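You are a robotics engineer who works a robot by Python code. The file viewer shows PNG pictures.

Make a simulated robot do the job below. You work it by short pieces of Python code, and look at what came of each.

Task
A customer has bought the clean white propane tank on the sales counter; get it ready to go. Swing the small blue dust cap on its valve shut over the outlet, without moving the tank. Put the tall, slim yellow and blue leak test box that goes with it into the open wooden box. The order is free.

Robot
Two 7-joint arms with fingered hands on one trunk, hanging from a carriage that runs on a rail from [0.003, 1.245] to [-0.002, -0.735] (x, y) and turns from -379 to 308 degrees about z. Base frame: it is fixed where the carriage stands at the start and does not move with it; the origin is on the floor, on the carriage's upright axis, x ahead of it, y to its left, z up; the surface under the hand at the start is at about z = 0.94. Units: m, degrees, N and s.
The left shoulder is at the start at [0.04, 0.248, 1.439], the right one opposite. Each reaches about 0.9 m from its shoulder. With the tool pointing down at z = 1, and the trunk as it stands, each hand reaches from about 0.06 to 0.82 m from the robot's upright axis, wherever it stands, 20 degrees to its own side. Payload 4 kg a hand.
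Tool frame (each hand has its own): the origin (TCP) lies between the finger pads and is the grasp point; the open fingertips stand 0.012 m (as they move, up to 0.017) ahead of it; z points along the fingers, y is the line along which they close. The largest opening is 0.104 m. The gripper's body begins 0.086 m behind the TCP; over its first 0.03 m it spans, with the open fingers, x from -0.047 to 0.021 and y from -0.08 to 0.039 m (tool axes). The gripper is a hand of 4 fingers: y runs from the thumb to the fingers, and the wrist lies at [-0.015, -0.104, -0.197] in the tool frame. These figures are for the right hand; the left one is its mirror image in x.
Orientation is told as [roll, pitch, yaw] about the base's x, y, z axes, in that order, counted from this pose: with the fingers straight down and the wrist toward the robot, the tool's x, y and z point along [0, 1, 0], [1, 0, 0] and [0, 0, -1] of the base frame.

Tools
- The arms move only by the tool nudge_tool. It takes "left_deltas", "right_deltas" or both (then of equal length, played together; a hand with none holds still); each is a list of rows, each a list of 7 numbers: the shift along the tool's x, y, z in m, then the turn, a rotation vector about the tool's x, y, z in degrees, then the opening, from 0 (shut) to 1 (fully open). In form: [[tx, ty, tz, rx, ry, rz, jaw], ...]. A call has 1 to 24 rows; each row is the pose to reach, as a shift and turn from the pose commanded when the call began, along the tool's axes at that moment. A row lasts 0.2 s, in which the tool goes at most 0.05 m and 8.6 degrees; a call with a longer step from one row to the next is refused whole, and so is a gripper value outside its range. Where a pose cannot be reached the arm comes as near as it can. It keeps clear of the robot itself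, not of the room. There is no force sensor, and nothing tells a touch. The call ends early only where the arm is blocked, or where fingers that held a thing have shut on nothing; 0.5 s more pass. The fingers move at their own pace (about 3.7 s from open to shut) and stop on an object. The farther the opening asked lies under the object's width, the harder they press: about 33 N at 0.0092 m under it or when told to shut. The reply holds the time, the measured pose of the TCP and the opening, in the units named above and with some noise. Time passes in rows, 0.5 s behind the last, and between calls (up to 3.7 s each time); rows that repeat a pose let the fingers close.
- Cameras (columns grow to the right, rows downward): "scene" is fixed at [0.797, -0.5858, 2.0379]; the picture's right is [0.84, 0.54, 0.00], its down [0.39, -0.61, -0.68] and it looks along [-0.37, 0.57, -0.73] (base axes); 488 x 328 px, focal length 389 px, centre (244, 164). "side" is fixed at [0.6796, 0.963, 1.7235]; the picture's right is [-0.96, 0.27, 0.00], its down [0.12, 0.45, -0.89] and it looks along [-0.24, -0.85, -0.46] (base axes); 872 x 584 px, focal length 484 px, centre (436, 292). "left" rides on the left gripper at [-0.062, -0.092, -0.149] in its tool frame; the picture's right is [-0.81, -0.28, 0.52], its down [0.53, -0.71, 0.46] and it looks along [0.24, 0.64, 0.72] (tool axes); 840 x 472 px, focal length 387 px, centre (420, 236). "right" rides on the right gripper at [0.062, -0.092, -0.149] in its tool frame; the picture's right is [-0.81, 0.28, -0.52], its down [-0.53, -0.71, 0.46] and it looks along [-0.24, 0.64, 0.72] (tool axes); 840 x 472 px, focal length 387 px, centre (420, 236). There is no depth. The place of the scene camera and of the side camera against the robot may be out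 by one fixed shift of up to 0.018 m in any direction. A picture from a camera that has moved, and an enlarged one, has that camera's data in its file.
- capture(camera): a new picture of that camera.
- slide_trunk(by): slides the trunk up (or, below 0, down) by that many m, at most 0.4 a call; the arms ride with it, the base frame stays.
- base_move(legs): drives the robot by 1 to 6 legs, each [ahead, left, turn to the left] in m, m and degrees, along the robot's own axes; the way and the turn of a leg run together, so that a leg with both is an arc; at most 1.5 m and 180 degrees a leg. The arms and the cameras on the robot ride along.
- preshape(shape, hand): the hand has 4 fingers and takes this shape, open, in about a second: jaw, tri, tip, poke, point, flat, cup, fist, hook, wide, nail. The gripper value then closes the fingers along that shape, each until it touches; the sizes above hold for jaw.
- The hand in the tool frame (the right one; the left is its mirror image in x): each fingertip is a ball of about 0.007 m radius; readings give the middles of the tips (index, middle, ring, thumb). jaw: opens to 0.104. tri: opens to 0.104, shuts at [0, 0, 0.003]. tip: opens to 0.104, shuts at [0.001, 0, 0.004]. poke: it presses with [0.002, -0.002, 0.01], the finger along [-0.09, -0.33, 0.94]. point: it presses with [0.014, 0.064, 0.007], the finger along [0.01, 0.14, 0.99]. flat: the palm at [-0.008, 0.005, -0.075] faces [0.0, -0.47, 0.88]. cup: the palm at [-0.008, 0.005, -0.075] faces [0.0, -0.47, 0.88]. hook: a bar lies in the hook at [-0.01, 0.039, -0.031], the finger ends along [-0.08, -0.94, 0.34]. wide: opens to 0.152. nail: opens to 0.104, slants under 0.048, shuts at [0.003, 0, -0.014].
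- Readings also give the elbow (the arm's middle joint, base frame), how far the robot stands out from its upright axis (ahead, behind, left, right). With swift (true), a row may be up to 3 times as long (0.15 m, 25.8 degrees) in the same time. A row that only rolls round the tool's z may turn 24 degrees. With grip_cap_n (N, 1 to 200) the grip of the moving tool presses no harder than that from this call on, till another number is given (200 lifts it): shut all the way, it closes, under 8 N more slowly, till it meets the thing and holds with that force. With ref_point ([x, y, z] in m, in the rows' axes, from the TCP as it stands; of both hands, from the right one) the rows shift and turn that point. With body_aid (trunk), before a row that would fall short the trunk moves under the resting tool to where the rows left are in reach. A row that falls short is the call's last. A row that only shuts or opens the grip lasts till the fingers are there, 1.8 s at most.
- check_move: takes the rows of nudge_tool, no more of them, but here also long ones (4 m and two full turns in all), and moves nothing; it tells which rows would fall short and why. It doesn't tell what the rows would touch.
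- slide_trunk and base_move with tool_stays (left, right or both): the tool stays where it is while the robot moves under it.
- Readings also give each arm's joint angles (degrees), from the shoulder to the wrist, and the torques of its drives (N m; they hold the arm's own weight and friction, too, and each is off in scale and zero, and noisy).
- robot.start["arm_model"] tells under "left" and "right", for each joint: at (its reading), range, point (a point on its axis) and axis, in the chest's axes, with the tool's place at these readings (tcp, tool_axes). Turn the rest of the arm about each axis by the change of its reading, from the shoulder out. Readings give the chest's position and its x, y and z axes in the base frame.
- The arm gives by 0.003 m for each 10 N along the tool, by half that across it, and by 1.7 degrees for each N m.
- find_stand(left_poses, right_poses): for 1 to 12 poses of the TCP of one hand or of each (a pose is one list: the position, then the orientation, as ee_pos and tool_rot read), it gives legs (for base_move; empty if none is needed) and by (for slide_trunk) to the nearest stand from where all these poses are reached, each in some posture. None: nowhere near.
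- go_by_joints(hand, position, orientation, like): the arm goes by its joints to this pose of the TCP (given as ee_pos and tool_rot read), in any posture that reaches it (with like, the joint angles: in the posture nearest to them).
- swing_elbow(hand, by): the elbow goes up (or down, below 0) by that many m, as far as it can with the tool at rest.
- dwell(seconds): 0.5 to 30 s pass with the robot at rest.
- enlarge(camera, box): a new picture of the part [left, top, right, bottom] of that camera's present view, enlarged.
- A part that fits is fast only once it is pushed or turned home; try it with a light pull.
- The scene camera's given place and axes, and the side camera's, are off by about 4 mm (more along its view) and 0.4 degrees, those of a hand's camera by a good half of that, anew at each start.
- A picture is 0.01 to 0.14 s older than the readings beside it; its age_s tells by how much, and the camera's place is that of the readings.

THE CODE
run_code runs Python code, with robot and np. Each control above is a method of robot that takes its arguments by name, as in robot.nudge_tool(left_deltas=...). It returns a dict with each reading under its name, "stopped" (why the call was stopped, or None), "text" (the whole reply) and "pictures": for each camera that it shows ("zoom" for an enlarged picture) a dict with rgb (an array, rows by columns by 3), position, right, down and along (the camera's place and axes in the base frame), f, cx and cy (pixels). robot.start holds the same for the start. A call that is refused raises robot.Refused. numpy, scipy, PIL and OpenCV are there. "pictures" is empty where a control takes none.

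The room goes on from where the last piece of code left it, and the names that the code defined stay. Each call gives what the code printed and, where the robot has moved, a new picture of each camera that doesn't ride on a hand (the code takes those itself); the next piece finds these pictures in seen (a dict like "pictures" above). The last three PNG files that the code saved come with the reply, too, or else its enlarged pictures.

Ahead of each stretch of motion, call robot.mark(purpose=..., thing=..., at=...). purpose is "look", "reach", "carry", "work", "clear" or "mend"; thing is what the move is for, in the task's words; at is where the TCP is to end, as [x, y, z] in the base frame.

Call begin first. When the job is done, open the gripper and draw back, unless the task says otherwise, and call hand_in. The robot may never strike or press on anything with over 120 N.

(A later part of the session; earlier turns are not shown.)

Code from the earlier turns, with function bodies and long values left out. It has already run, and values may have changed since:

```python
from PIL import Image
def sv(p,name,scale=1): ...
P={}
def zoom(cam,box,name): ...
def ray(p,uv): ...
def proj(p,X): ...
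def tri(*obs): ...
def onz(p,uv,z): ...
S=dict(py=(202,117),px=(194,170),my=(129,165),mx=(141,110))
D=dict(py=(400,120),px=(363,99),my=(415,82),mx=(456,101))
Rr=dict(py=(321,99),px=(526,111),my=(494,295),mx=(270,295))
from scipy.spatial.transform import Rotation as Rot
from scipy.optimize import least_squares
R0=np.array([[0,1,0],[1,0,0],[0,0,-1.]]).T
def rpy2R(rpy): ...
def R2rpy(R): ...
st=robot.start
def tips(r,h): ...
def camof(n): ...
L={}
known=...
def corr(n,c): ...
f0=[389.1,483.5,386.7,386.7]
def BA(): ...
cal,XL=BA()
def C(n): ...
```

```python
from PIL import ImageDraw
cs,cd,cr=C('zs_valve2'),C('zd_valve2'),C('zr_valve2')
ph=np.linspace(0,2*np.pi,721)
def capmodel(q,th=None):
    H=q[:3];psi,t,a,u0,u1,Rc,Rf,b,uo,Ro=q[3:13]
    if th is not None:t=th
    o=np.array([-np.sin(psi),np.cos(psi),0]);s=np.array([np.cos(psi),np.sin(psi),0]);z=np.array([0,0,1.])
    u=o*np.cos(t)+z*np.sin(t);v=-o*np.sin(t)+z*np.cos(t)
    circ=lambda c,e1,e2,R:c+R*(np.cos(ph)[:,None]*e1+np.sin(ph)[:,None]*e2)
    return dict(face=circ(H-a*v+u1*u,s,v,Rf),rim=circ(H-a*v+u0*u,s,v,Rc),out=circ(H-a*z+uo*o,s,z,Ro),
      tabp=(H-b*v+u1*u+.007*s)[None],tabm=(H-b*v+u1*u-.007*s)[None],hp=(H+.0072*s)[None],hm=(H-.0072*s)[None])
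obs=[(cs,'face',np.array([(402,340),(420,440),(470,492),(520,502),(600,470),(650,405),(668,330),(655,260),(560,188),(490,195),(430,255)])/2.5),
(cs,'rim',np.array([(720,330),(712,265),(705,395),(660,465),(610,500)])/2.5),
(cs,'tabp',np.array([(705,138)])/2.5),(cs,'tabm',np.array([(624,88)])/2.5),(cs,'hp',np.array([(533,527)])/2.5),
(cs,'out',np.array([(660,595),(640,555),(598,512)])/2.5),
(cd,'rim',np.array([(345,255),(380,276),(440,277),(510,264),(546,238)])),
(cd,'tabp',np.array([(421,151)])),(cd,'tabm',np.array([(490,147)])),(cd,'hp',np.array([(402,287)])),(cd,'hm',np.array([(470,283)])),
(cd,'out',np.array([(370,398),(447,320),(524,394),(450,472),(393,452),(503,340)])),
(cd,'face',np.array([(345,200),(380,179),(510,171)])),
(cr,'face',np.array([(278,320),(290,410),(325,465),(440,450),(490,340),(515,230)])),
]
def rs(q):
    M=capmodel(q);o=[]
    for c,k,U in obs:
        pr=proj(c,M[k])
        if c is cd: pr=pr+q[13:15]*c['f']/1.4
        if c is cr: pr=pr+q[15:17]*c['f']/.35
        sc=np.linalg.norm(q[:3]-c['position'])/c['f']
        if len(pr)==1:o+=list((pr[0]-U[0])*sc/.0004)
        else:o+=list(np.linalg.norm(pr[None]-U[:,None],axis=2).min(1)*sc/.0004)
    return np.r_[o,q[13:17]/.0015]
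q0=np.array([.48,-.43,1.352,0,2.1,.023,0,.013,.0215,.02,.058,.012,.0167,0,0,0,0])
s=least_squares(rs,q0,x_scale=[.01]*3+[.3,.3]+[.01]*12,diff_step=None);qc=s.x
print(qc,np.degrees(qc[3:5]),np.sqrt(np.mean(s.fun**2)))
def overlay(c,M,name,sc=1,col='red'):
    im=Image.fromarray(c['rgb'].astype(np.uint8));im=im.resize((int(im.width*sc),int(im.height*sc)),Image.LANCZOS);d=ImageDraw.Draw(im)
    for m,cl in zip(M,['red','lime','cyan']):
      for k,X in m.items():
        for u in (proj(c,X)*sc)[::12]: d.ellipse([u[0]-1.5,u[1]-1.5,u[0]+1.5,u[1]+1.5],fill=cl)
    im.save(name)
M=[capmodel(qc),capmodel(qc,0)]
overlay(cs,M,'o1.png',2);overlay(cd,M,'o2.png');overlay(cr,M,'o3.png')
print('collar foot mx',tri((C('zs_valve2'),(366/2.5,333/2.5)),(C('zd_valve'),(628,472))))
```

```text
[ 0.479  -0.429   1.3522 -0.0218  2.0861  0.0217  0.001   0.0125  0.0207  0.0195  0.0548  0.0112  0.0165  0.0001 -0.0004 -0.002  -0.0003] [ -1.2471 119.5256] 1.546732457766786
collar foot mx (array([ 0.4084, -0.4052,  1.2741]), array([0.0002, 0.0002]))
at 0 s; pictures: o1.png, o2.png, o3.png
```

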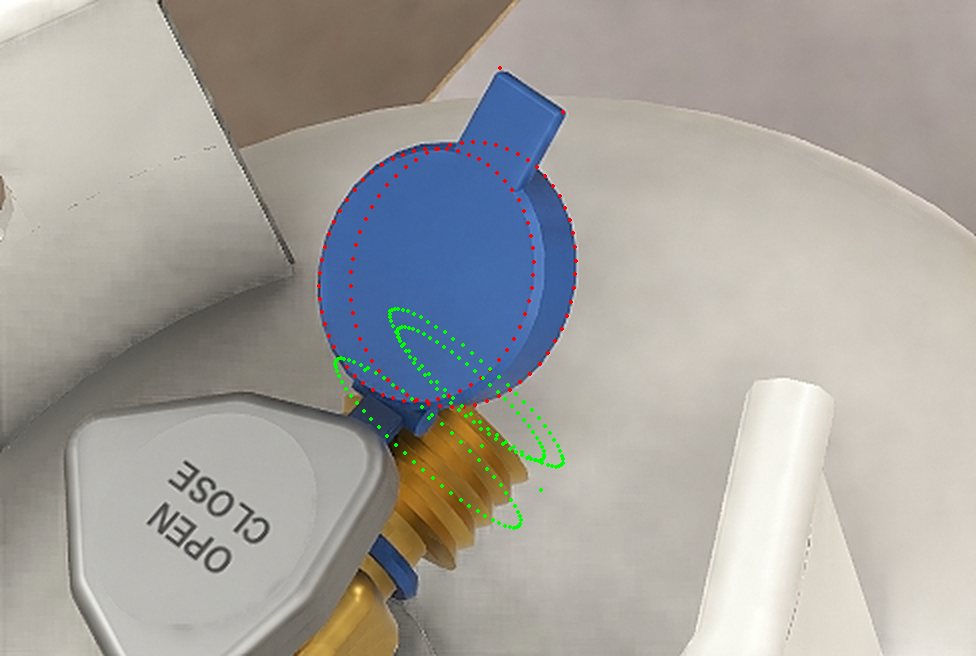

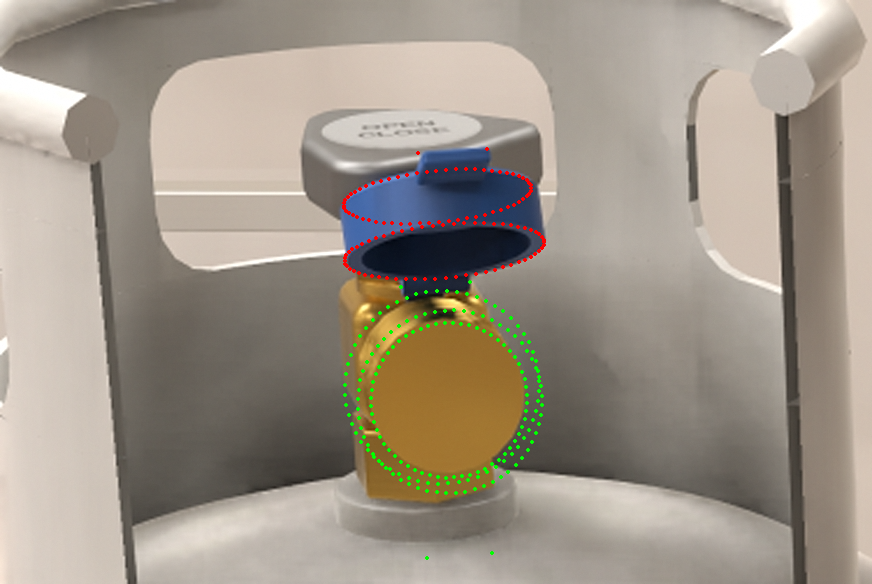

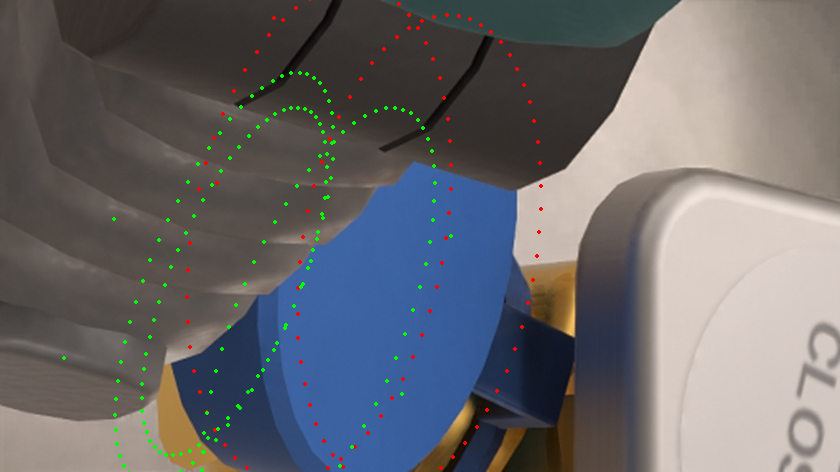

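```python
from scipy.spatial.transform import Slerp
from scipy.interpolate import CubicSpline, PchipInterpolator
cmd=dict(p=np.array(st['left_ee_pos']),R=rpy2R([0,0,0]))
def Rt(yaw,tilt=0): return rpy2R([0,-tilt,yaw])
def rows_of(poses):
    return [list(map(float,np.r_[cmd['R'].T@(p-cmd['p']),Rot.from_matrix(cmd['R'].T@R).as_rotvec(degrees=True),j])) for p,R,j in poses]
def show(r):
    print('stopped',r['stopped']);print({k:r[k] for k in ['clock','left_ee_pos','left_tool_rot','left_gripper_width','left_fingertips','left_joint angles','left_joint torques','left_elbow','robot x, y, heading','chest position','right_ee_pos']})
def go(poses,**kw):
    global last
    r=robot.nudge_tool(left_deltas=rows_of(poses),**kw);last=r
    cmd['p'],cmd['R']=np.array(poses[-1][0]),poses[-1][1]
    show(r);print('aim',cmd['p'],R2rpy(cmd['R']),list(r['pictures']));return r
def ease(n):
    t=np.arange(1,n+1)/n;return .35*t+.65*(3*t*t-2*t**3)
def line(p1,R1,n,j0,j1,p0=None,Ra=None):
    p0=cmd['p'] if p0 is None else p0;Ra=cmd['R'] if Ra is None else Ra
    sl=Slerp([0,1],Rot.from_matrix([Ra,R1]))
    return [(p0+(np.array(p1)-p0)*s,sl(min(s,1)).as_matrix(),j0+(j1-j0)*s) for s in ease(n)]
ball=np.array([-0.014,0.063,0.0])
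H=qc[:3].copy()
def arcpt(th,d=.032,off=.0125+.007):
    t=np.radians(th);return H+d*np.array([0,np.sin(t),-np.cos(t)])+off*np.array([0,np.cos(t),np.sin(t)])
yaw=-65.5
print(Rt(yaw,30))
key=[(arcpt(120)-Rt(yaw,15)@ball,Rt(yaw,15)),(arcpt(0)-Rt(yaw,35)@ball,Rt(yaw,35)),(np.array([.495,-.204,1.18]),Rt(yaw)),(np.array([.495,-.204,1.49]),Rt(yaw)),(np.array([.566,.367,1.4]),Rt(-36.4)),(np.array([.566,.367,1.19]),Rt(-36.4))]
print(robot.find_stand(left_poses=[list(map(float,np.r_[p,R2rpy(R)])) for p,R in key])['text'])
for dy in (0.2,0.28):
    pre=(np.array([.465,-.33+dy,1.48])-Rt(yaw,15)@ball,Rt(yaw,15),1)
    print(dy,robot.check_move(left_deltas=rows_of([pre]+[(p+[0,dy,0],R,1) for p,R in key]))['text'])
```

```text
[[ 0.91    0.3591  0.2073]
 [ 0.4147 -0.788  -0.455 ]
 [-0.      0.5    -0.866 ]]
legs: [[0.0, 0.0, -15.0]]
by: 0.0
0.2 every row is in reach
left fingertips at the last pose, as now bent (base frame): [[0.608, 0.528, 1.187], [0.619, 0.541, 1.186], [0.63, 0.554, 1.19], [0.518, 0.602, 1.188]]
0.28 every row is in reach
left fingertips at the last pose, as now bent (base frame): [[0.608, 0.608, 1.187], [0.619, 0.621, 1.186], [0.63, 0.634, 1.19], [0.518, 0.682, 1.188]]
at 0 s; pictures: scene, side
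```

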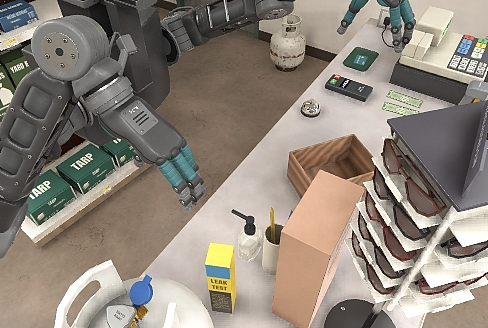

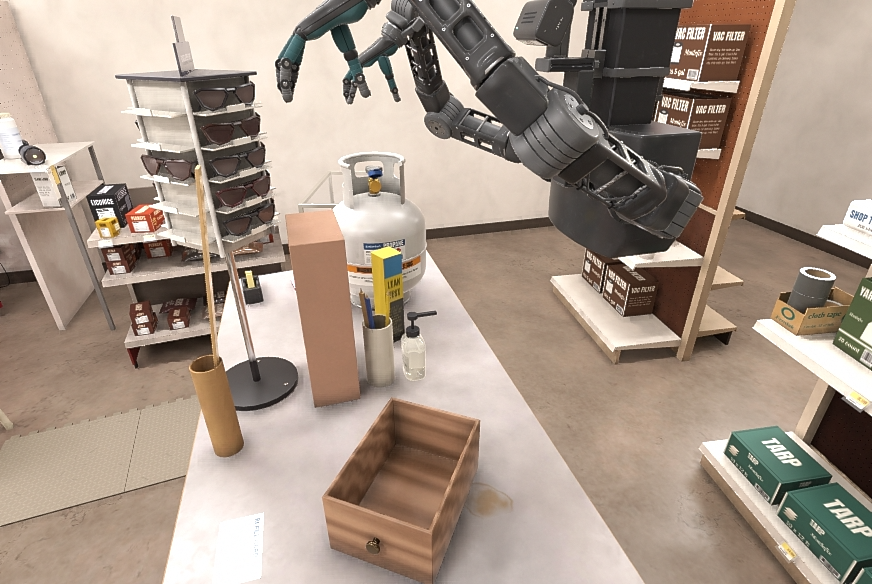

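```python
dy=.25
Rpre=Rt(yaw,15);ppre=np.array([.470,-.35,1.475])-Rpre@ball
robot.mark(purpose='reach',thing='small blue dust cap',at=list(map(float,arcpt(120)-Rpre@ball)))
r=robot.preshape(shape='point',hand='left');show(r)
r=go(line(ppre+[0,dy,0],Rpre,11,1,1))
if r['stopped'] is None:
    r=robot.base_move(legs=[[0,-dy,0]]);show(r);last=r
r=robot.capture(camera='left');P['l1']=r['pictures']['left'];sv(P['l1'],'l1.png')
```

```text
stopped None
{'clock': 1.6, 'left_ee_pos': [0.6293, 0.1517, 1.6434], 'left_tool_rot': [-0.1, 0.0, 0.0], 'left_gripper_width': 0.0002, 'left_fingertips': [[-0.0154, 0.0682, -0.0032], [0.0101, -0.0084, -0.052], [0.0254, -0.0104, -0.0585], [-0.0184, 0.0328, -0.0273]], 'left_joint angles': [115.9, 16.1, -58.9, 52.2, 63.7, -104.5, 29.7], 'left_joint torques': [19.04, -0.77, 4.11, 1.02, -0.35, 0.67, 0.27], 'left_elbow': [0.3202, 0.3154, 1.5924], 'robot x, y, heading': [0.0027, -0.0003, -0.2], 'chest position': [0.0004, -0.0002, 1.4397], 'right_ee_pos': [0.4887, -0.3032, 1.581]}
stopped None
{'clock': 4.4, 'left_ee_pos': [0.4569, -0.0378, 1.4562], 'left_tool_rot': [-0.1, -14.8, -65.4], 'left_gripper_width': 0.096, 'left_fingertips': [[-0.0135, 0.0616, -0.0004], [0.009, -0.0071, -0.0571], [0.0248, -0.0095, -0.0624], [-0.0181, 0.0307, -0.0264]], 'left_joint angles': [78.8, 26.4, -47.6, 111.0, 80.7, -78.0, 13.2], 'left_joint torques': [17.33, -0.42, 5.99, -0.41, -0.21, 0.79, 0.23], 'left_elbow': [0.34, 0.3703, 1.3998], 'robot x, y, heading': [0.0027, -0.0003, -0.2], 'chest position': [0.0007, -0.0018, 1.4409], 'right_ee_pos': [0.4887, -0.3031, 1.5809]}
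aim [ 0.4575 -0.0388  1.4587] [  0.  -15.  -65.5] []
stopped None
{'clock': 6.4, 'left_ee_pos': [0.4563, -0.2855, 1.4585], 'left_tool_rot': [0.0, -14.8, -65.1], 'left_gripper_width': 0.096, 'left_fingertips': [[-0.0135, 0.0616, -0.0004], [0.009, -0.0071, -0.0571], [0.0248, -0.0095, -0.0624], [-0.0181, 0.0307, -0.0264]], 'left_joint angles': [78.9, 26.4, -47.6, 110.9, 80.7, -78.0, 13.2], 'left_joint torques': [16.72, -0.09, 6.24, 0.92, -0.14, 0.9, 0.18], 'left_elbow': [0.3379, 0.1272, 1.4032], 'robot x, y, heading': [-0.001, -0.2455, 0.4], 'chest position': [-0.0008, -0.2479, 1.4397], 'right_ee_pos': [0.4888, -0.5474, 1.5813]}
at 6 s; pictures: scene, side, l1.png
```

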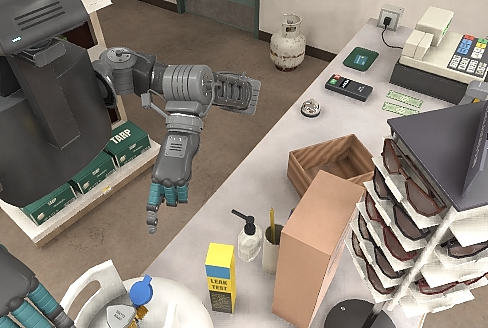

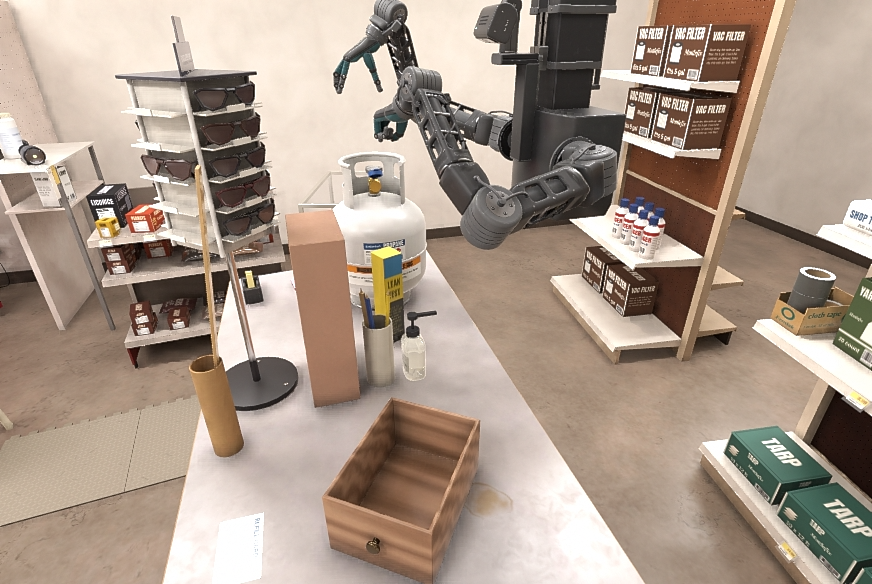

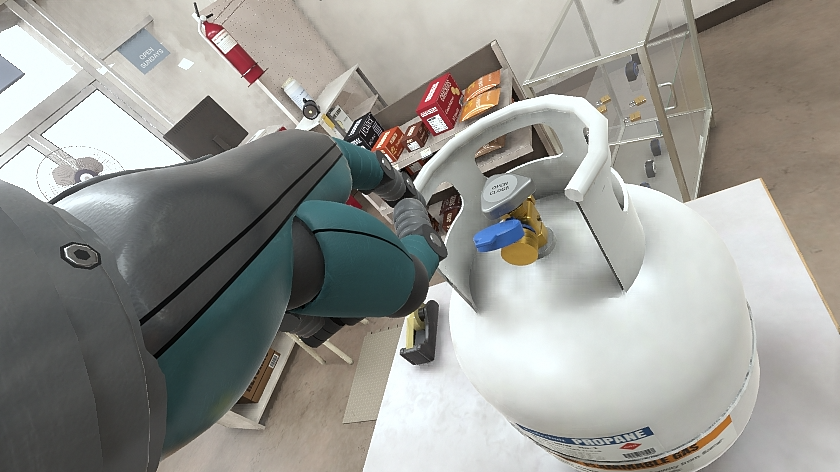

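```python
zoom('left',[440,160,620,290],'zl_v1')
overlay(C('zl_v1'),[capmodel(qc),capmodel(qc,0)],'o1.png',1.3)
zoom('scene',[110,190,210,320],'zs_v3')
print(proj(C('zs_v3'),tips(last,'left')),tips(last,'left'))
print(proj(C('zl_v1'),XL['col_mx']),proj('zl_v1',XL['col_mx']),proj(C('zl_v1'),XL['wheel']),proj('zl_v1',XL['wheel']))
```

```text
zl_v1 (472, 840, 3) {'position': array([ 0.3474, -0.1945,  1.5774]), 'right': array([-0.7926, -0.2204, -0.5686]), 'down': array([ 0.2406,  0.7436, -0.6238]), 'along': array([ 0.5603, -0.6311, -0.5364]), 'f': 1404.2, 'cx': 20.6, 'cy': 275.9, 'age_s': 0.078}
zs_v3 (328, 488, 3) {'position': array([ 0.797 , -0.5858,  2.0379]), 'right': array([0.8416, 0.5401, 0.    ]), 'down': array([ 0.3945, -0.6147, -0.683 ]), 'along': array([-0.3689,  0.5748, -0.7304]), 'f': 981.8, 'cx': 455.9, 'cy': -65.6, 'age_s': 0.106}
[[224.2581 100.974 ]
 [280.3744 -22.2183]
 [302.9538 -28.0951]
 [229.1324  41.514 ]] [[ 0.4691 -0.3451  1.4746]
 [ 0.4554 -0.2623  1.5119]
 [ 0.4682 -0.2523  1.5164]
 [ 0.4495 -0.3139  1.4919]]
[573.771  116.7161] [561.2184 120.437 ] [302.6565 100.6448] [294.1639 102.2286]
at 6 s; pictures: zl_v1.png, o1.png, zs_v3.png
```

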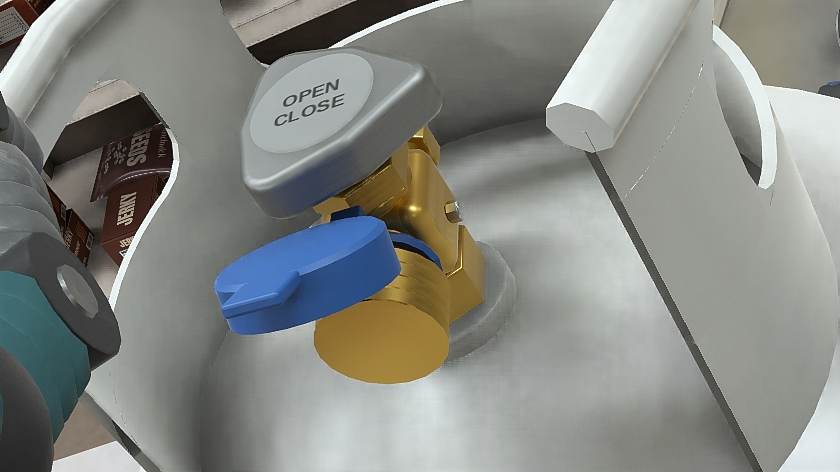

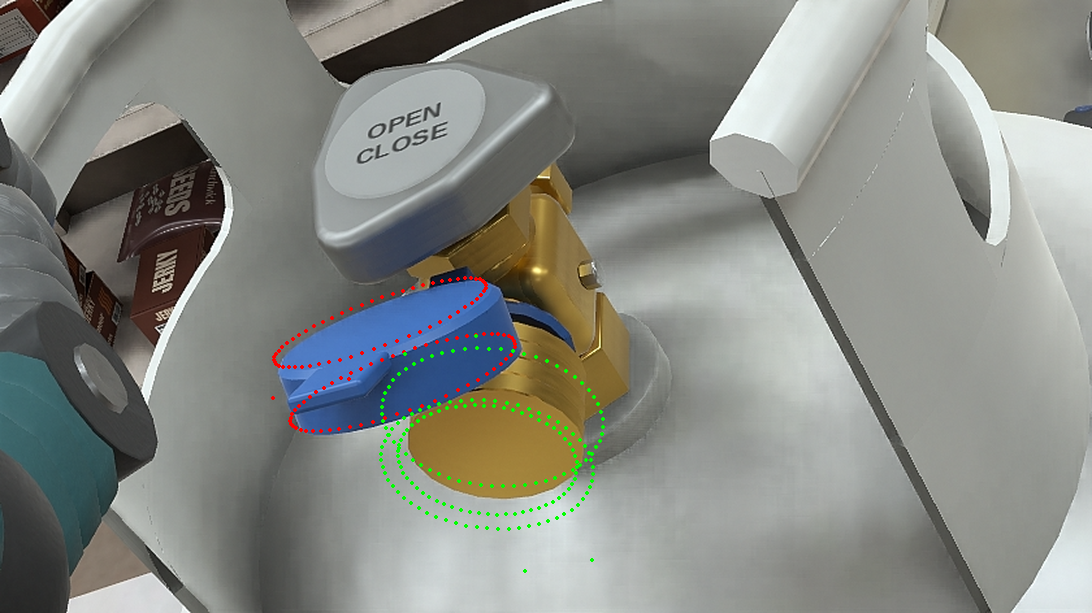

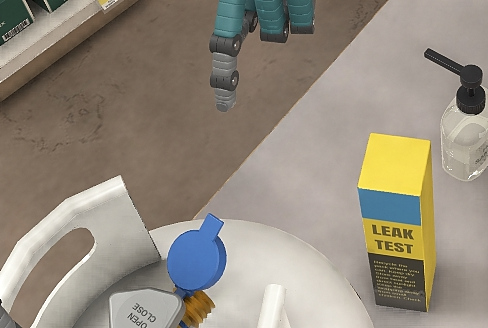

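```python
cmd['p']=np.array(last['left_ee_pos']);cmd['R']=rpy2R([0,-15,-65.2])
H=np.array([.4785,-.4283,1.3512]);ball=np.array([-0.0135,0.0616,-0.0004])
def fp(b,tilt): R=Rt(yaw,tilt);return (np.array(b)-R@ball,R,1)
b0=cmd['p']+cmd['R']@ball;b3=arcpt(120)
b1=b0+[.006,-.04,-.012];b2=b3+[0,-.002,.05]
poses=[]
for t in (.08,.22,.4,.58,.74,.86,.94,1):
    poses.append(fp((1-t)**3*b0+3*t*(1-t)**2*b1+3*t*t*(1-t)*b2+t**3*b3,15))
for th in np.linspace(120,7,13)[1:]:
    poses.append(fp(arcpt(th),15+21*(120-th)/120))
print(np.array([p+R@ball for p,R,j in poses]))
robot.mark(purpose='work',thing='small blue dust cap',at=list(map(float,poses[-1][0])))
r=go(poses)
print(tips(r,'left'))
zoom('scene',[110,260,190,328],'zs_v4');zoom('left',[330,110,570,280],'zl_v2');zoom('side',[340,140,420,215],'zd_v4')
```

```text
[[ 0.4704 -0.3544  1.4716]
 [ 0.4726 -0.3695  1.4644]
 [ 0.4749 -0.3859  1.4521]
 [ 0.4767 -0.3986  1.4362]
 [ 0.4778 -0.4063  1.4189]
 [ 0.4783 -0.4095  1.4038]
 [ 0.4785 -0.4104  1.3929]
 [ 0.4785 -0.4103  1.3841]
 [ 0.4785 -0.4052  1.3807]
 [ 0.4785 -0.4007  1.3765]
 [ 0.4785 -0.3969  1.3717]
 [ 0.4785 -0.394   1.3663]
 [ 0.4785 -0.392   1.3604]
 [ 0.4785 -0.391   1.3544]
 [ 0.4785 -0.3909  1.3482]
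 [ 0.4785 -0.3919  1.3421]
 [ 0.4785 -0.3939  1.3363]
 [ 0.4785 -0.3968  1.3309]
 [ 0.4785 -0.4006  1.326 ]
 [ 0.4785 -0.405   1.3218]]
stopped None
{'clock': 10.8, 'left_ee_pos': [0.4697, -0.3511, 1.2866], 'left_tool_rot': [0.2, -34.4, -65.6], 'left_gripper_width': 0.096, 'left_fingertips': [[-0.0143, 0.0627, -0.0017], [0.009, -0.0071, -0.0571], [0.0248, -0.0095, -0.0624], [-0.0181, 0.0307, -0.0264]], 'left_joint angles': [50.2, 29.5, -57.0, 117.7, 53.5, -42.3, 8.7], 'left_joint torques': [14.43, -0.51, 6.05, 4.26, -0.19, 0.93, 0.35], 'left_elbow': [0.2739, 0.1387, 1.2638], 'robot x, y, heading': [-0.0005, -0.2498, 0.4], 'chest position': [-0.0005, -0.2487, 1.4396], 'right_ee_pos': [0.4894, -0.5477, 1.5818]}
aim [ 0.4699 -0.3536  1.2864] [  0.    -34.775 -65.5  ] []
[[ 0.4777 -0.4033  1.3234]
 [ 0.462  -0.3127  1.3297]
 [ 0.4743 -0.3017  1.3328]
 [ 0.4575 -0.3681  1.3257]]
zs_v4 (328, 488, 3) {'position': array([ 0.797 , -0.5858,  2.0379]), 'right': array([0.8416, 0.5401, 0.    ]), 'down': array([ 0.3945, -0.6147, -0.683 ]), 'along': array([-0.3689,  0.5748, -0.7304]), 'f': 1876.9, 'cx': 697.4, 'cy': -463.1, 'age_s': 0.105}
zl_v2 (472, 840, 3) {'position': array([ 0.3481, -0.2319,  1.3573]), 'right': array([-0.7086, -0.3953, -0.5845]), 'down': array([ 0.3502,  0.5221, -0.7776]), 'along': array([ 0.6126, -0.7557, -0.2316]), 'f': 1073.8, 'cx': 336.7, 'cy': 349.8, 'age_s': 0.077}
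zd_v4 (584, 872, 3) {'position': array([0.6796, 0.963 , 1.7235]), 'right': array([-0.9631,  0.2691,  0.    ]), 'down': array([ 0.1249,  0.4471, -0.8857]), 'along': array([-0.2384, -0.8531, -0.4642]), 'f': 3765.0, 'cx': 872.1, 'cy': 1183.6, 'age_s': 0.088}
at 11 s; pictures: scene, side, zs_v4.png, zl_v2.png, zd_v4.png
```

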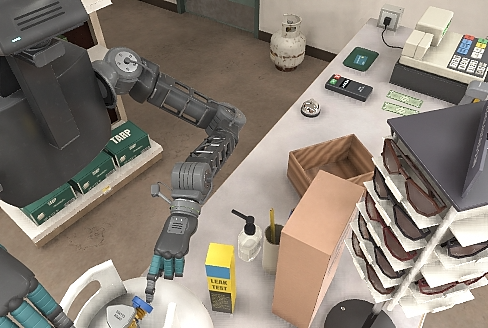

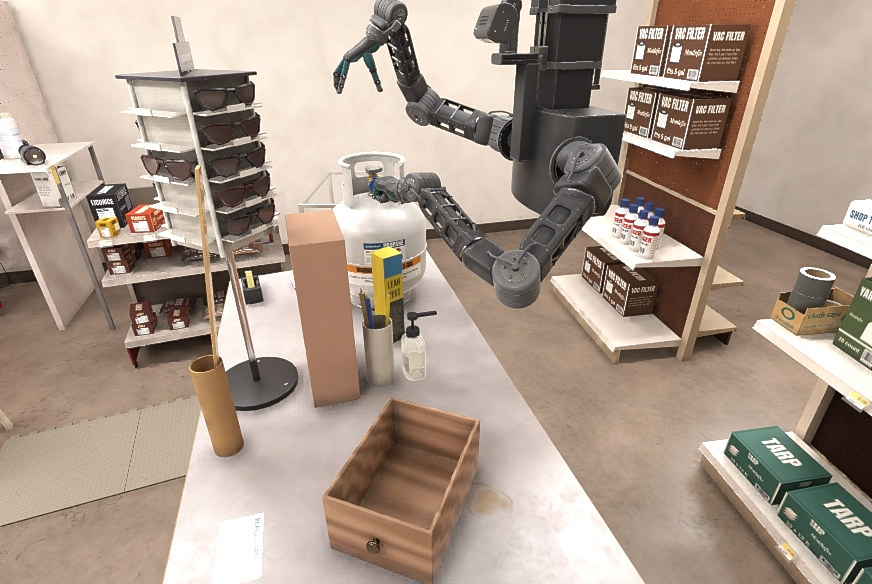

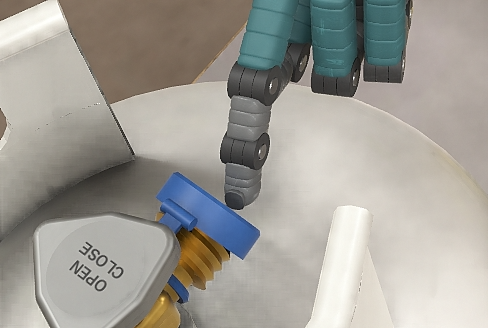

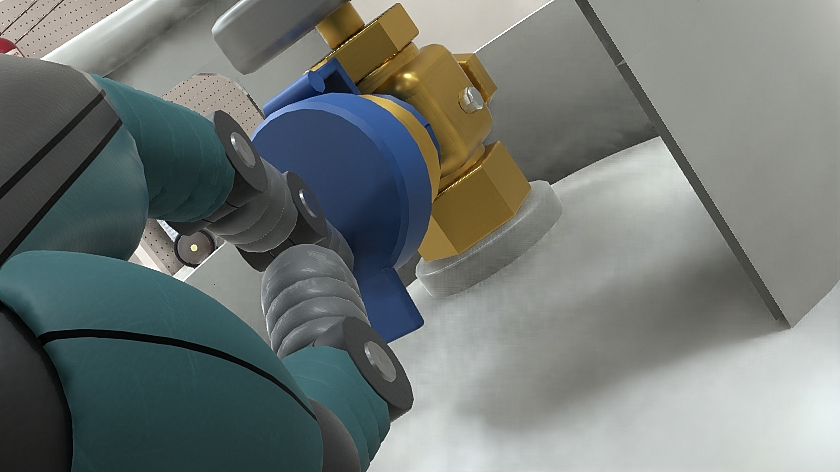

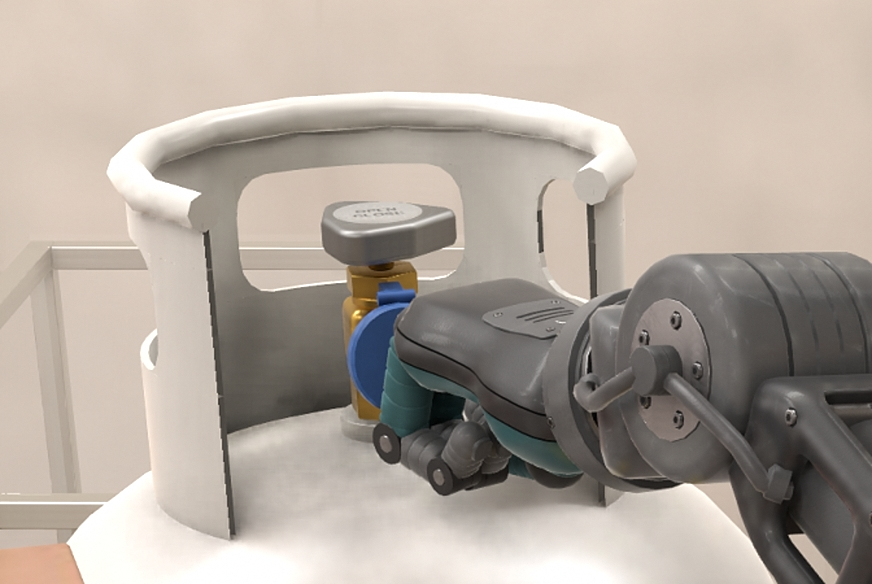

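```python
zoom('scene',[120,268,170,328],'zs_v5')
overlay(C('zs_v5'),[capmodel(qc,np.radians(12)),capmodel(qc,0)],'o1.png',2.5)
overlay(C('zl_v2'),[capmodel(qc,np.radians(12)),capmodel(qc,0)],'o2.png',1.3)
sv(P['zs_v5'],'zs_v5b.png',2.5)
print(proj(C('zd_v4'),XL['col_mx']))
```

```text
zs_v5 (328, 488, 3) {'position': array([ 0.797 , -0.5858,  2.0379]), 'right': array([0.8416, 0.5401, 0.    ]), 'down': array([ 0.3945, -0.6147, -0.683 ]), 'along': array([-0.3689,  0.5748, -0.7304]), 'f': 2127.1, 'cx': 785.2, 'cy': -568.5, 'age_s': 0.105}
[591.4028 183.3914]
at 11 s; pictures: o1.png, o2.png, zs_v5b.png
```

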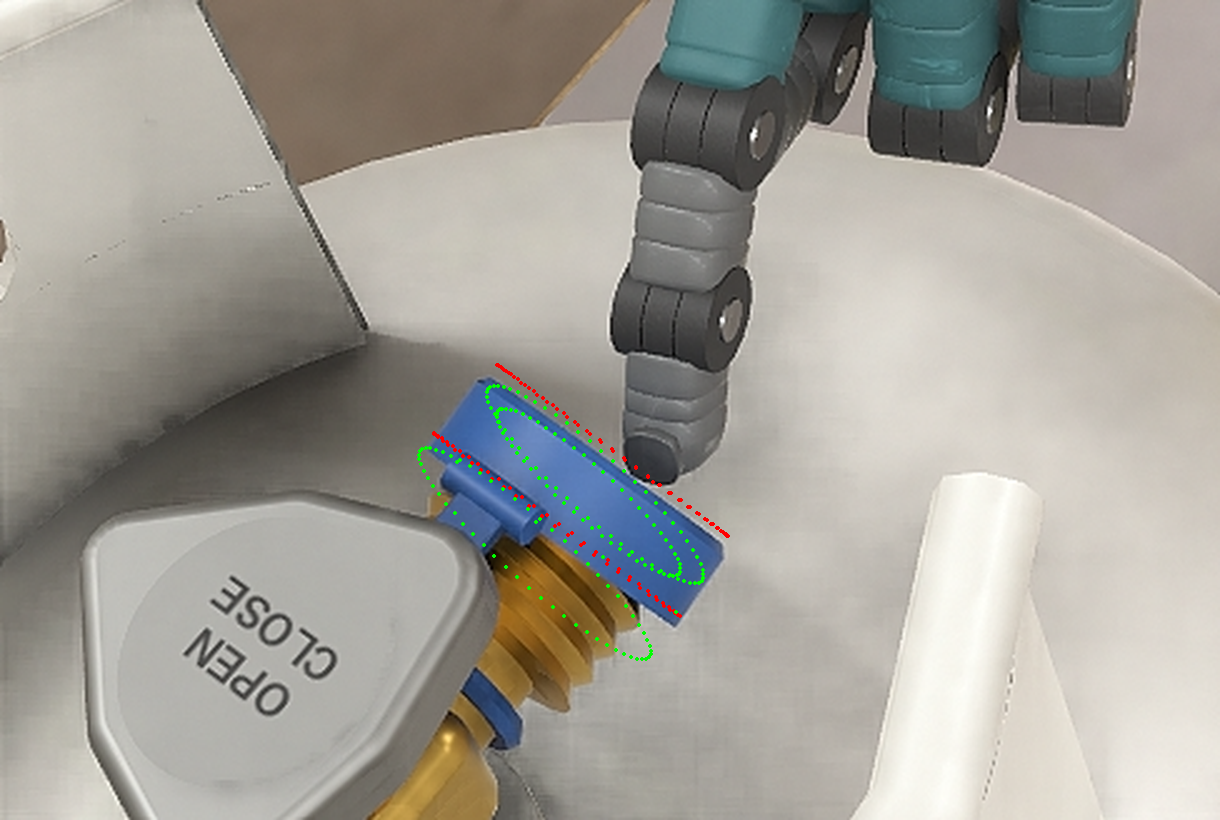

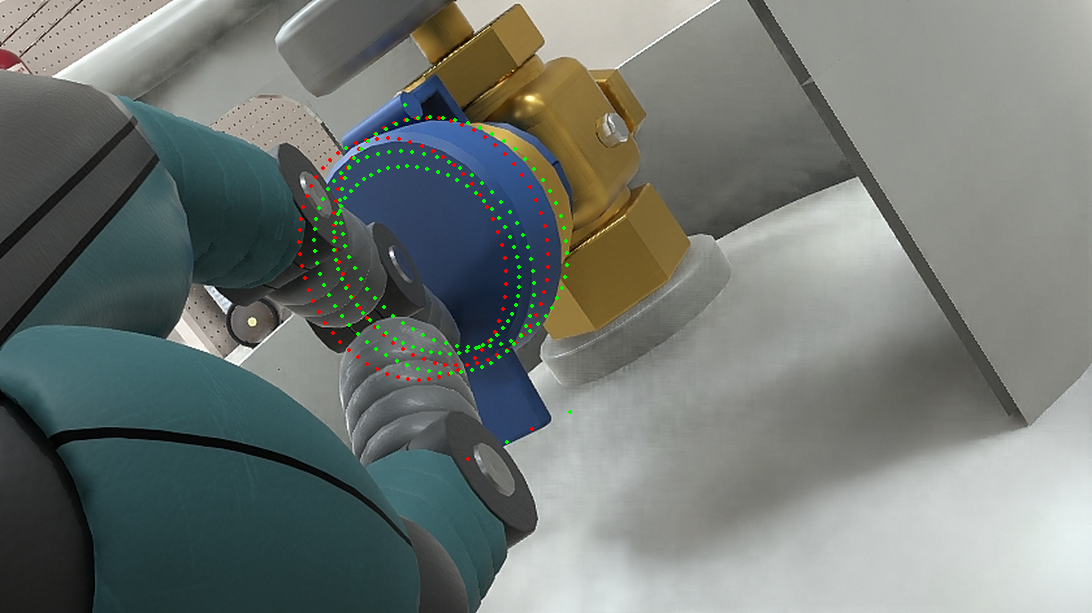

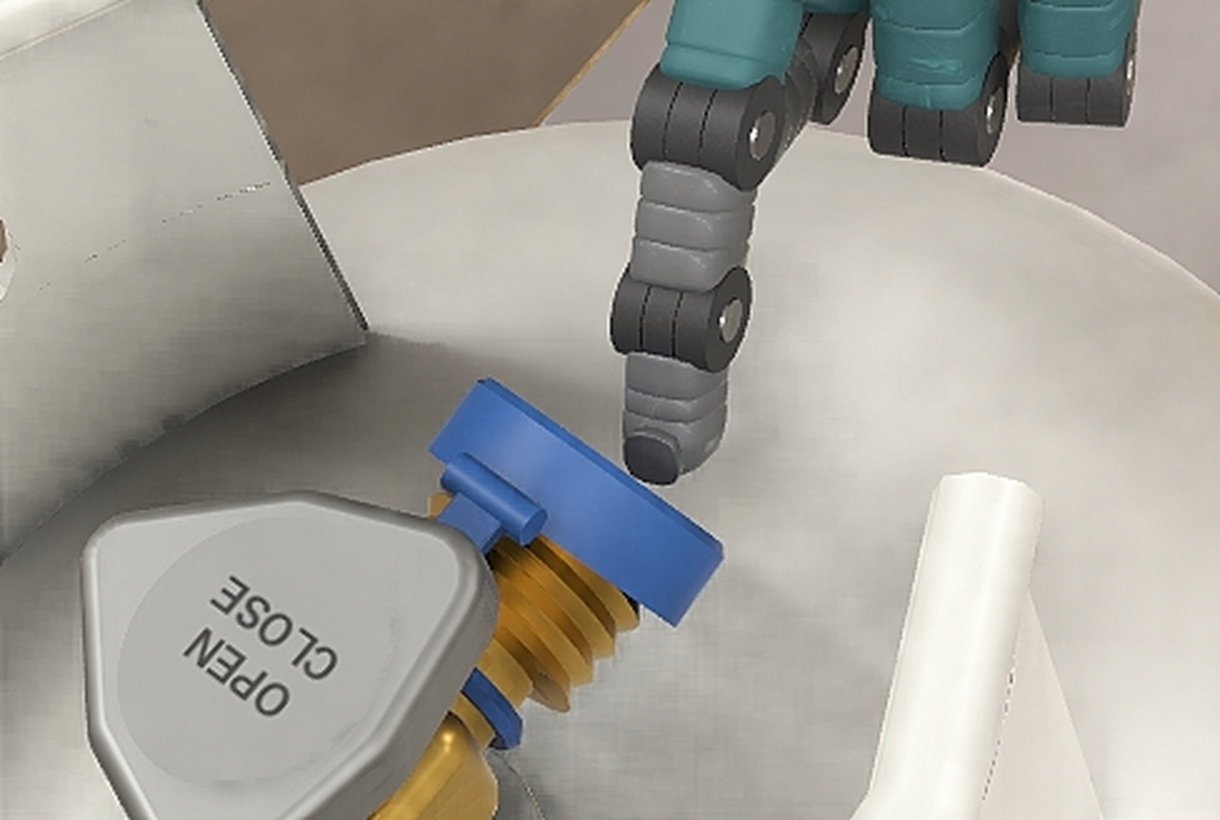

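```python
p0=cmd['p'].copy();Rc=cmd['R']
poses=[(p0+np.array([0,-.005,-.002])*s,Rc,1) for s in (.35,.7,1)]
robot.mark(purpose='work',thing='small blue dust cap',at=list(map(float,poses[-1][0])))
r=go(poses);print(tips(r,'left'))
zoom('scene',[120,268,170,328],'zs_v6');zoom('left',[330,110,570,280],'zl_v3')
overlay(C('zs_v6'),[capmodel(qc,np.radians(12)),capmodel(qc,0)],'o1.png',2.5)
sv(P['zs_v6'],'zs_v6b.png',2.5)
```

```text
stopped None
{'clock': 11.8, 'left_ee_pos': [0.4706, -0.3571, 1.284], 'left_tool_rot': [0.3, -34.4, -65.6], 'left_gripper_width': 0.096, 'left_fingertips': [[-0.0143, 0.0627, -0.0017], [0.009, -0.0071, -0.0571], [0.0248, -0.0095, -0.0624], [-0.0181, 0.0307, -0.0264]], 'left_joint angles': [50.1, 28.5, -57.4, 117.1, 52.6, -42.4, 9.0], 'left_joint torques': [14.46, -1.07, 6.62, 4.81, -0.08, 1.02, 0.29], 'left_elbow': [0.2777, 0.1333, 1.2631], 'robot x, y, heading': [-0.0005, -0.2498, 0.4], 'chest position': [-0.0005, -0.2486, 1.4395], 'right_ee_pos': [0.4894, -0.5476, 1.5817]}
aim [ 0.4699 -0.3586  1.2844] [  0.    -34.775 -65.5  ] []
[[ 0.4786 -0.4093  1.3208]
 [ 0.4628 -0.3188  1.3271]
 [ 0.4751 -0.3077  1.3302]
 [ 0.4583 -0.3742  1.323 ]]
zs_v6 (328, 488, 3) {'position': array([ 0.797 , -0.5858,  2.0379]), 'right': array([0.8416, 0.5401, 0.    ]), 'down': array([ 0.3945, -0.6147, -0.683 ]), 'along': array([-0.3689,  0.5748, -0.7304]), 'f': 2127.1, 'cx': 785.2, 'cy': -568.5, 'age_s': 0.091}
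zl_v3 (472, 840, 3) {'position': array([ 0.3495, -0.2369,  1.3552]), 'right': array([-0.7099, -0.3931, -0.5844]), 'down': array([ 0.351 ,  0.522 , -0.7774]), 'along': array([ 0.6107, -0.757 , -0.2327]), 'f': 1073.8, 'cx': 336.7, 'cy': 349.8, 'age_s': 0.096}
at 12 s; pictures: scene, side, zl_v3.png, o1.png, zs_v6b.png
```

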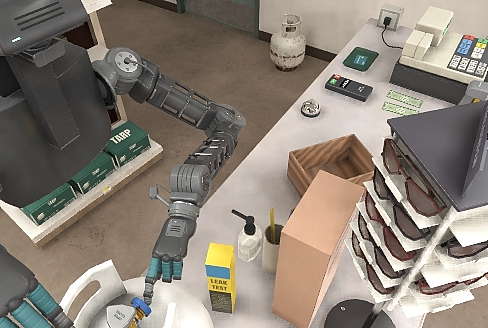

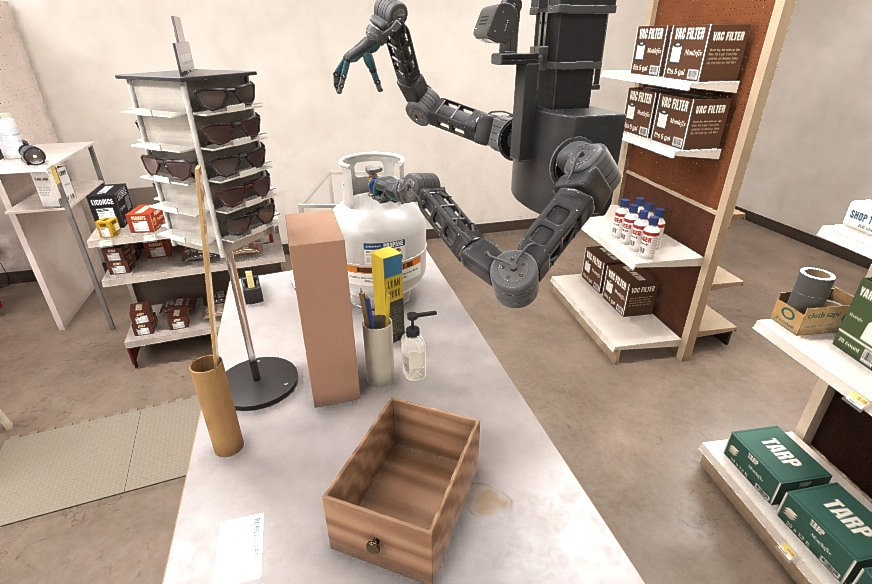

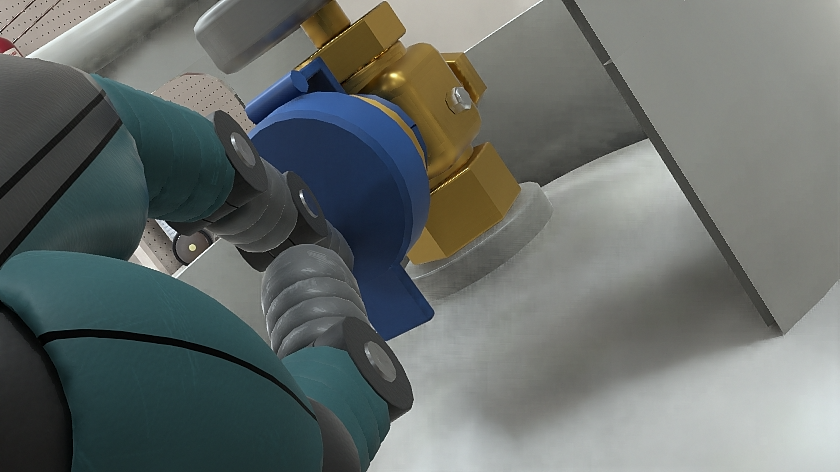

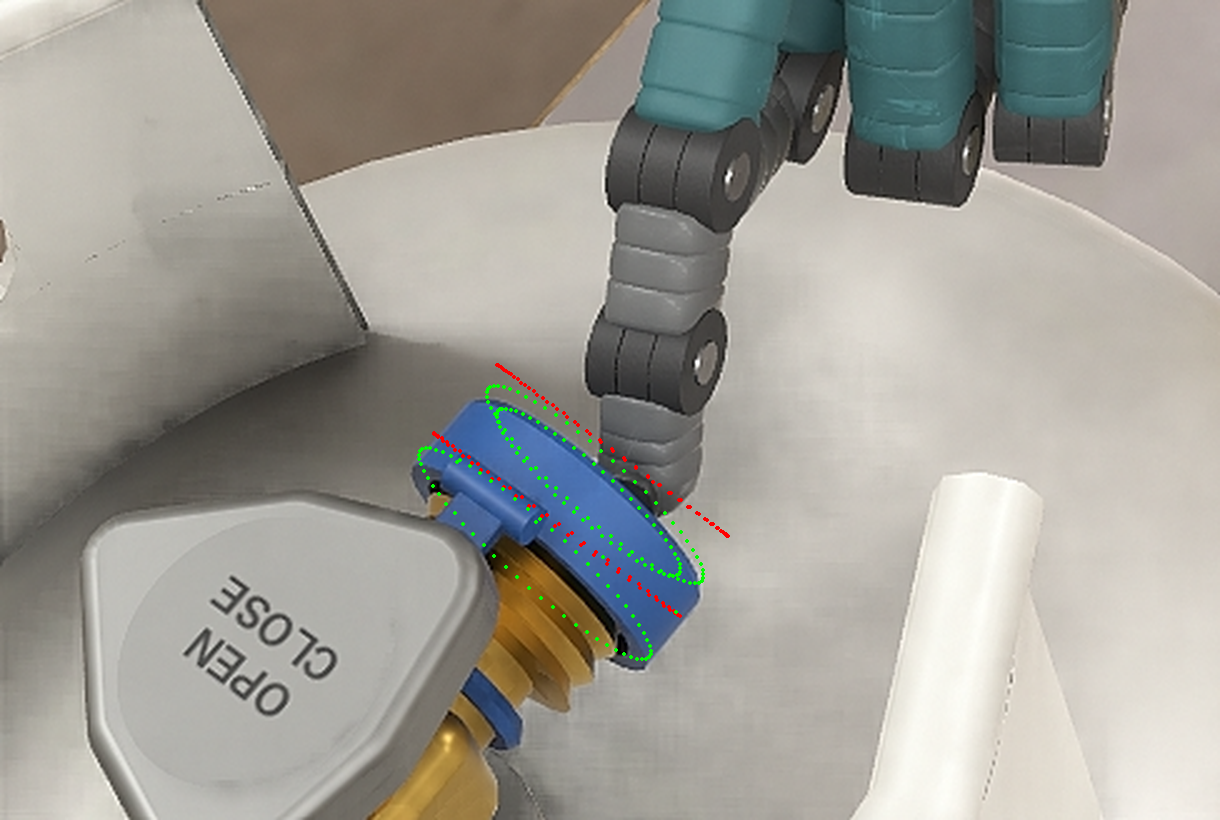

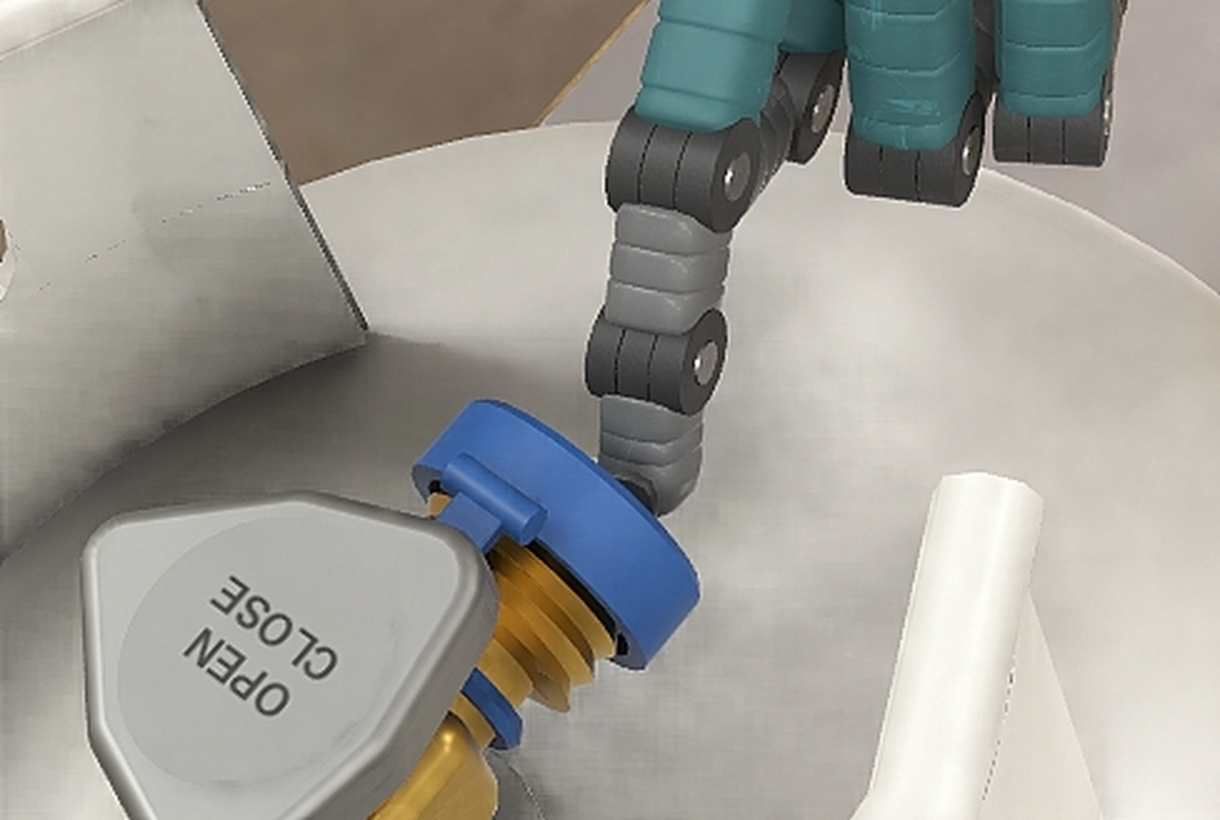

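```python
p0=cmd['p'].copy()
poses=[(p0+np.array([0,-.002,0])*s,Rc,1) for s in (.5,1)]
robot.mark(purpose='work',thing='small blue dust cap',at=list(map(float,poses[-1][0])))
r=go(poses);print(tips(r,'left'))
zoom('scene',[120,268,170,328],'zs_v7');zoom('left',[330,110,570,280],'zl_v4')
sv(P['zs_v7'],'zs_v7b.png',2.5)
d=np.abs(P['zs_v7']['rgb'].astype(float)-P['zs_v6']['rgb']);sv(dict(rgb=np.clip(d*3,0,255)),'diff.png',2)
```

```text
stopped None
{'clock': 12.7, 'left_ee_pos': [0.4705, -0.3587, 1.283], 'left_tool_rot': [0.1, -34.5, -65.6], 'left_gripper_width': 0.096, 'left_fingertips': [[-0.0131, 0.0607, 0.0004], [0.009, -0.0071, -0.0571], [0.0248, -0.0095, -0.0624], [-0.0181, 0.0307, -0.0264]], 'left_joint angles': [50.0, 28.2, -57.4, 117.0, 52.2, -42.3, 9.2], 'left_joint torques': [13.97, -1.72, 5.08, 4.63, -0.1, 0.95, 0.14], 'left_elbow': [0.278, 0.1319, 1.2591], 'robot x, y, heading': [-0.0005, -0.2498, 0.4], 'chest position': [-0.0005, -0.2485, 1.4396], 'right_ee_pos': [0.4894, -0.5474, 1.5817]}
aim [ 0.4699 -0.3606  1.2844] [  0.    -34.775 -65.5  ] []
[[ 0.4793 -0.4099  1.317 ]
 [ 0.4628 -0.3202  1.326 ]
 [ 0.4751 -0.3092  1.3291]
 [ 0.4583 -0.3756  1.3221]]
zs_v7 (328, 488, 3) {'position': array([ 0.797 , -0.5858,  2.0379]), 'right': array([0.8416, 0.5401, 0.    ]), 'down': array([ 0.3945, -0.6147, -0.683 ]), 'along': array([-0.3689,  0.5748, -0.7304]), 'f': 2127.1, 'cx': 785.2, 'cy': -568.5, 'age_s': 0.092}
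zl_v4 (472, 840, 3) {'position': array([ 0.3489, -0.239 ,  1.3524]), 'right': array([-0.7085, -0.3947, -0.585 ]), 'down': array([ 0.3511,  0.522 , -0.7774]), 'along': array([ 0.6122, -0.7562, -0.2312]), 'f': 1073.8, 'cx': 336.7, 'cy': 349.8, 'age_s': 0.098}
at 13 s; pictures: scene, side, zl_v4.png, zs_v7b.png, diff.png
```

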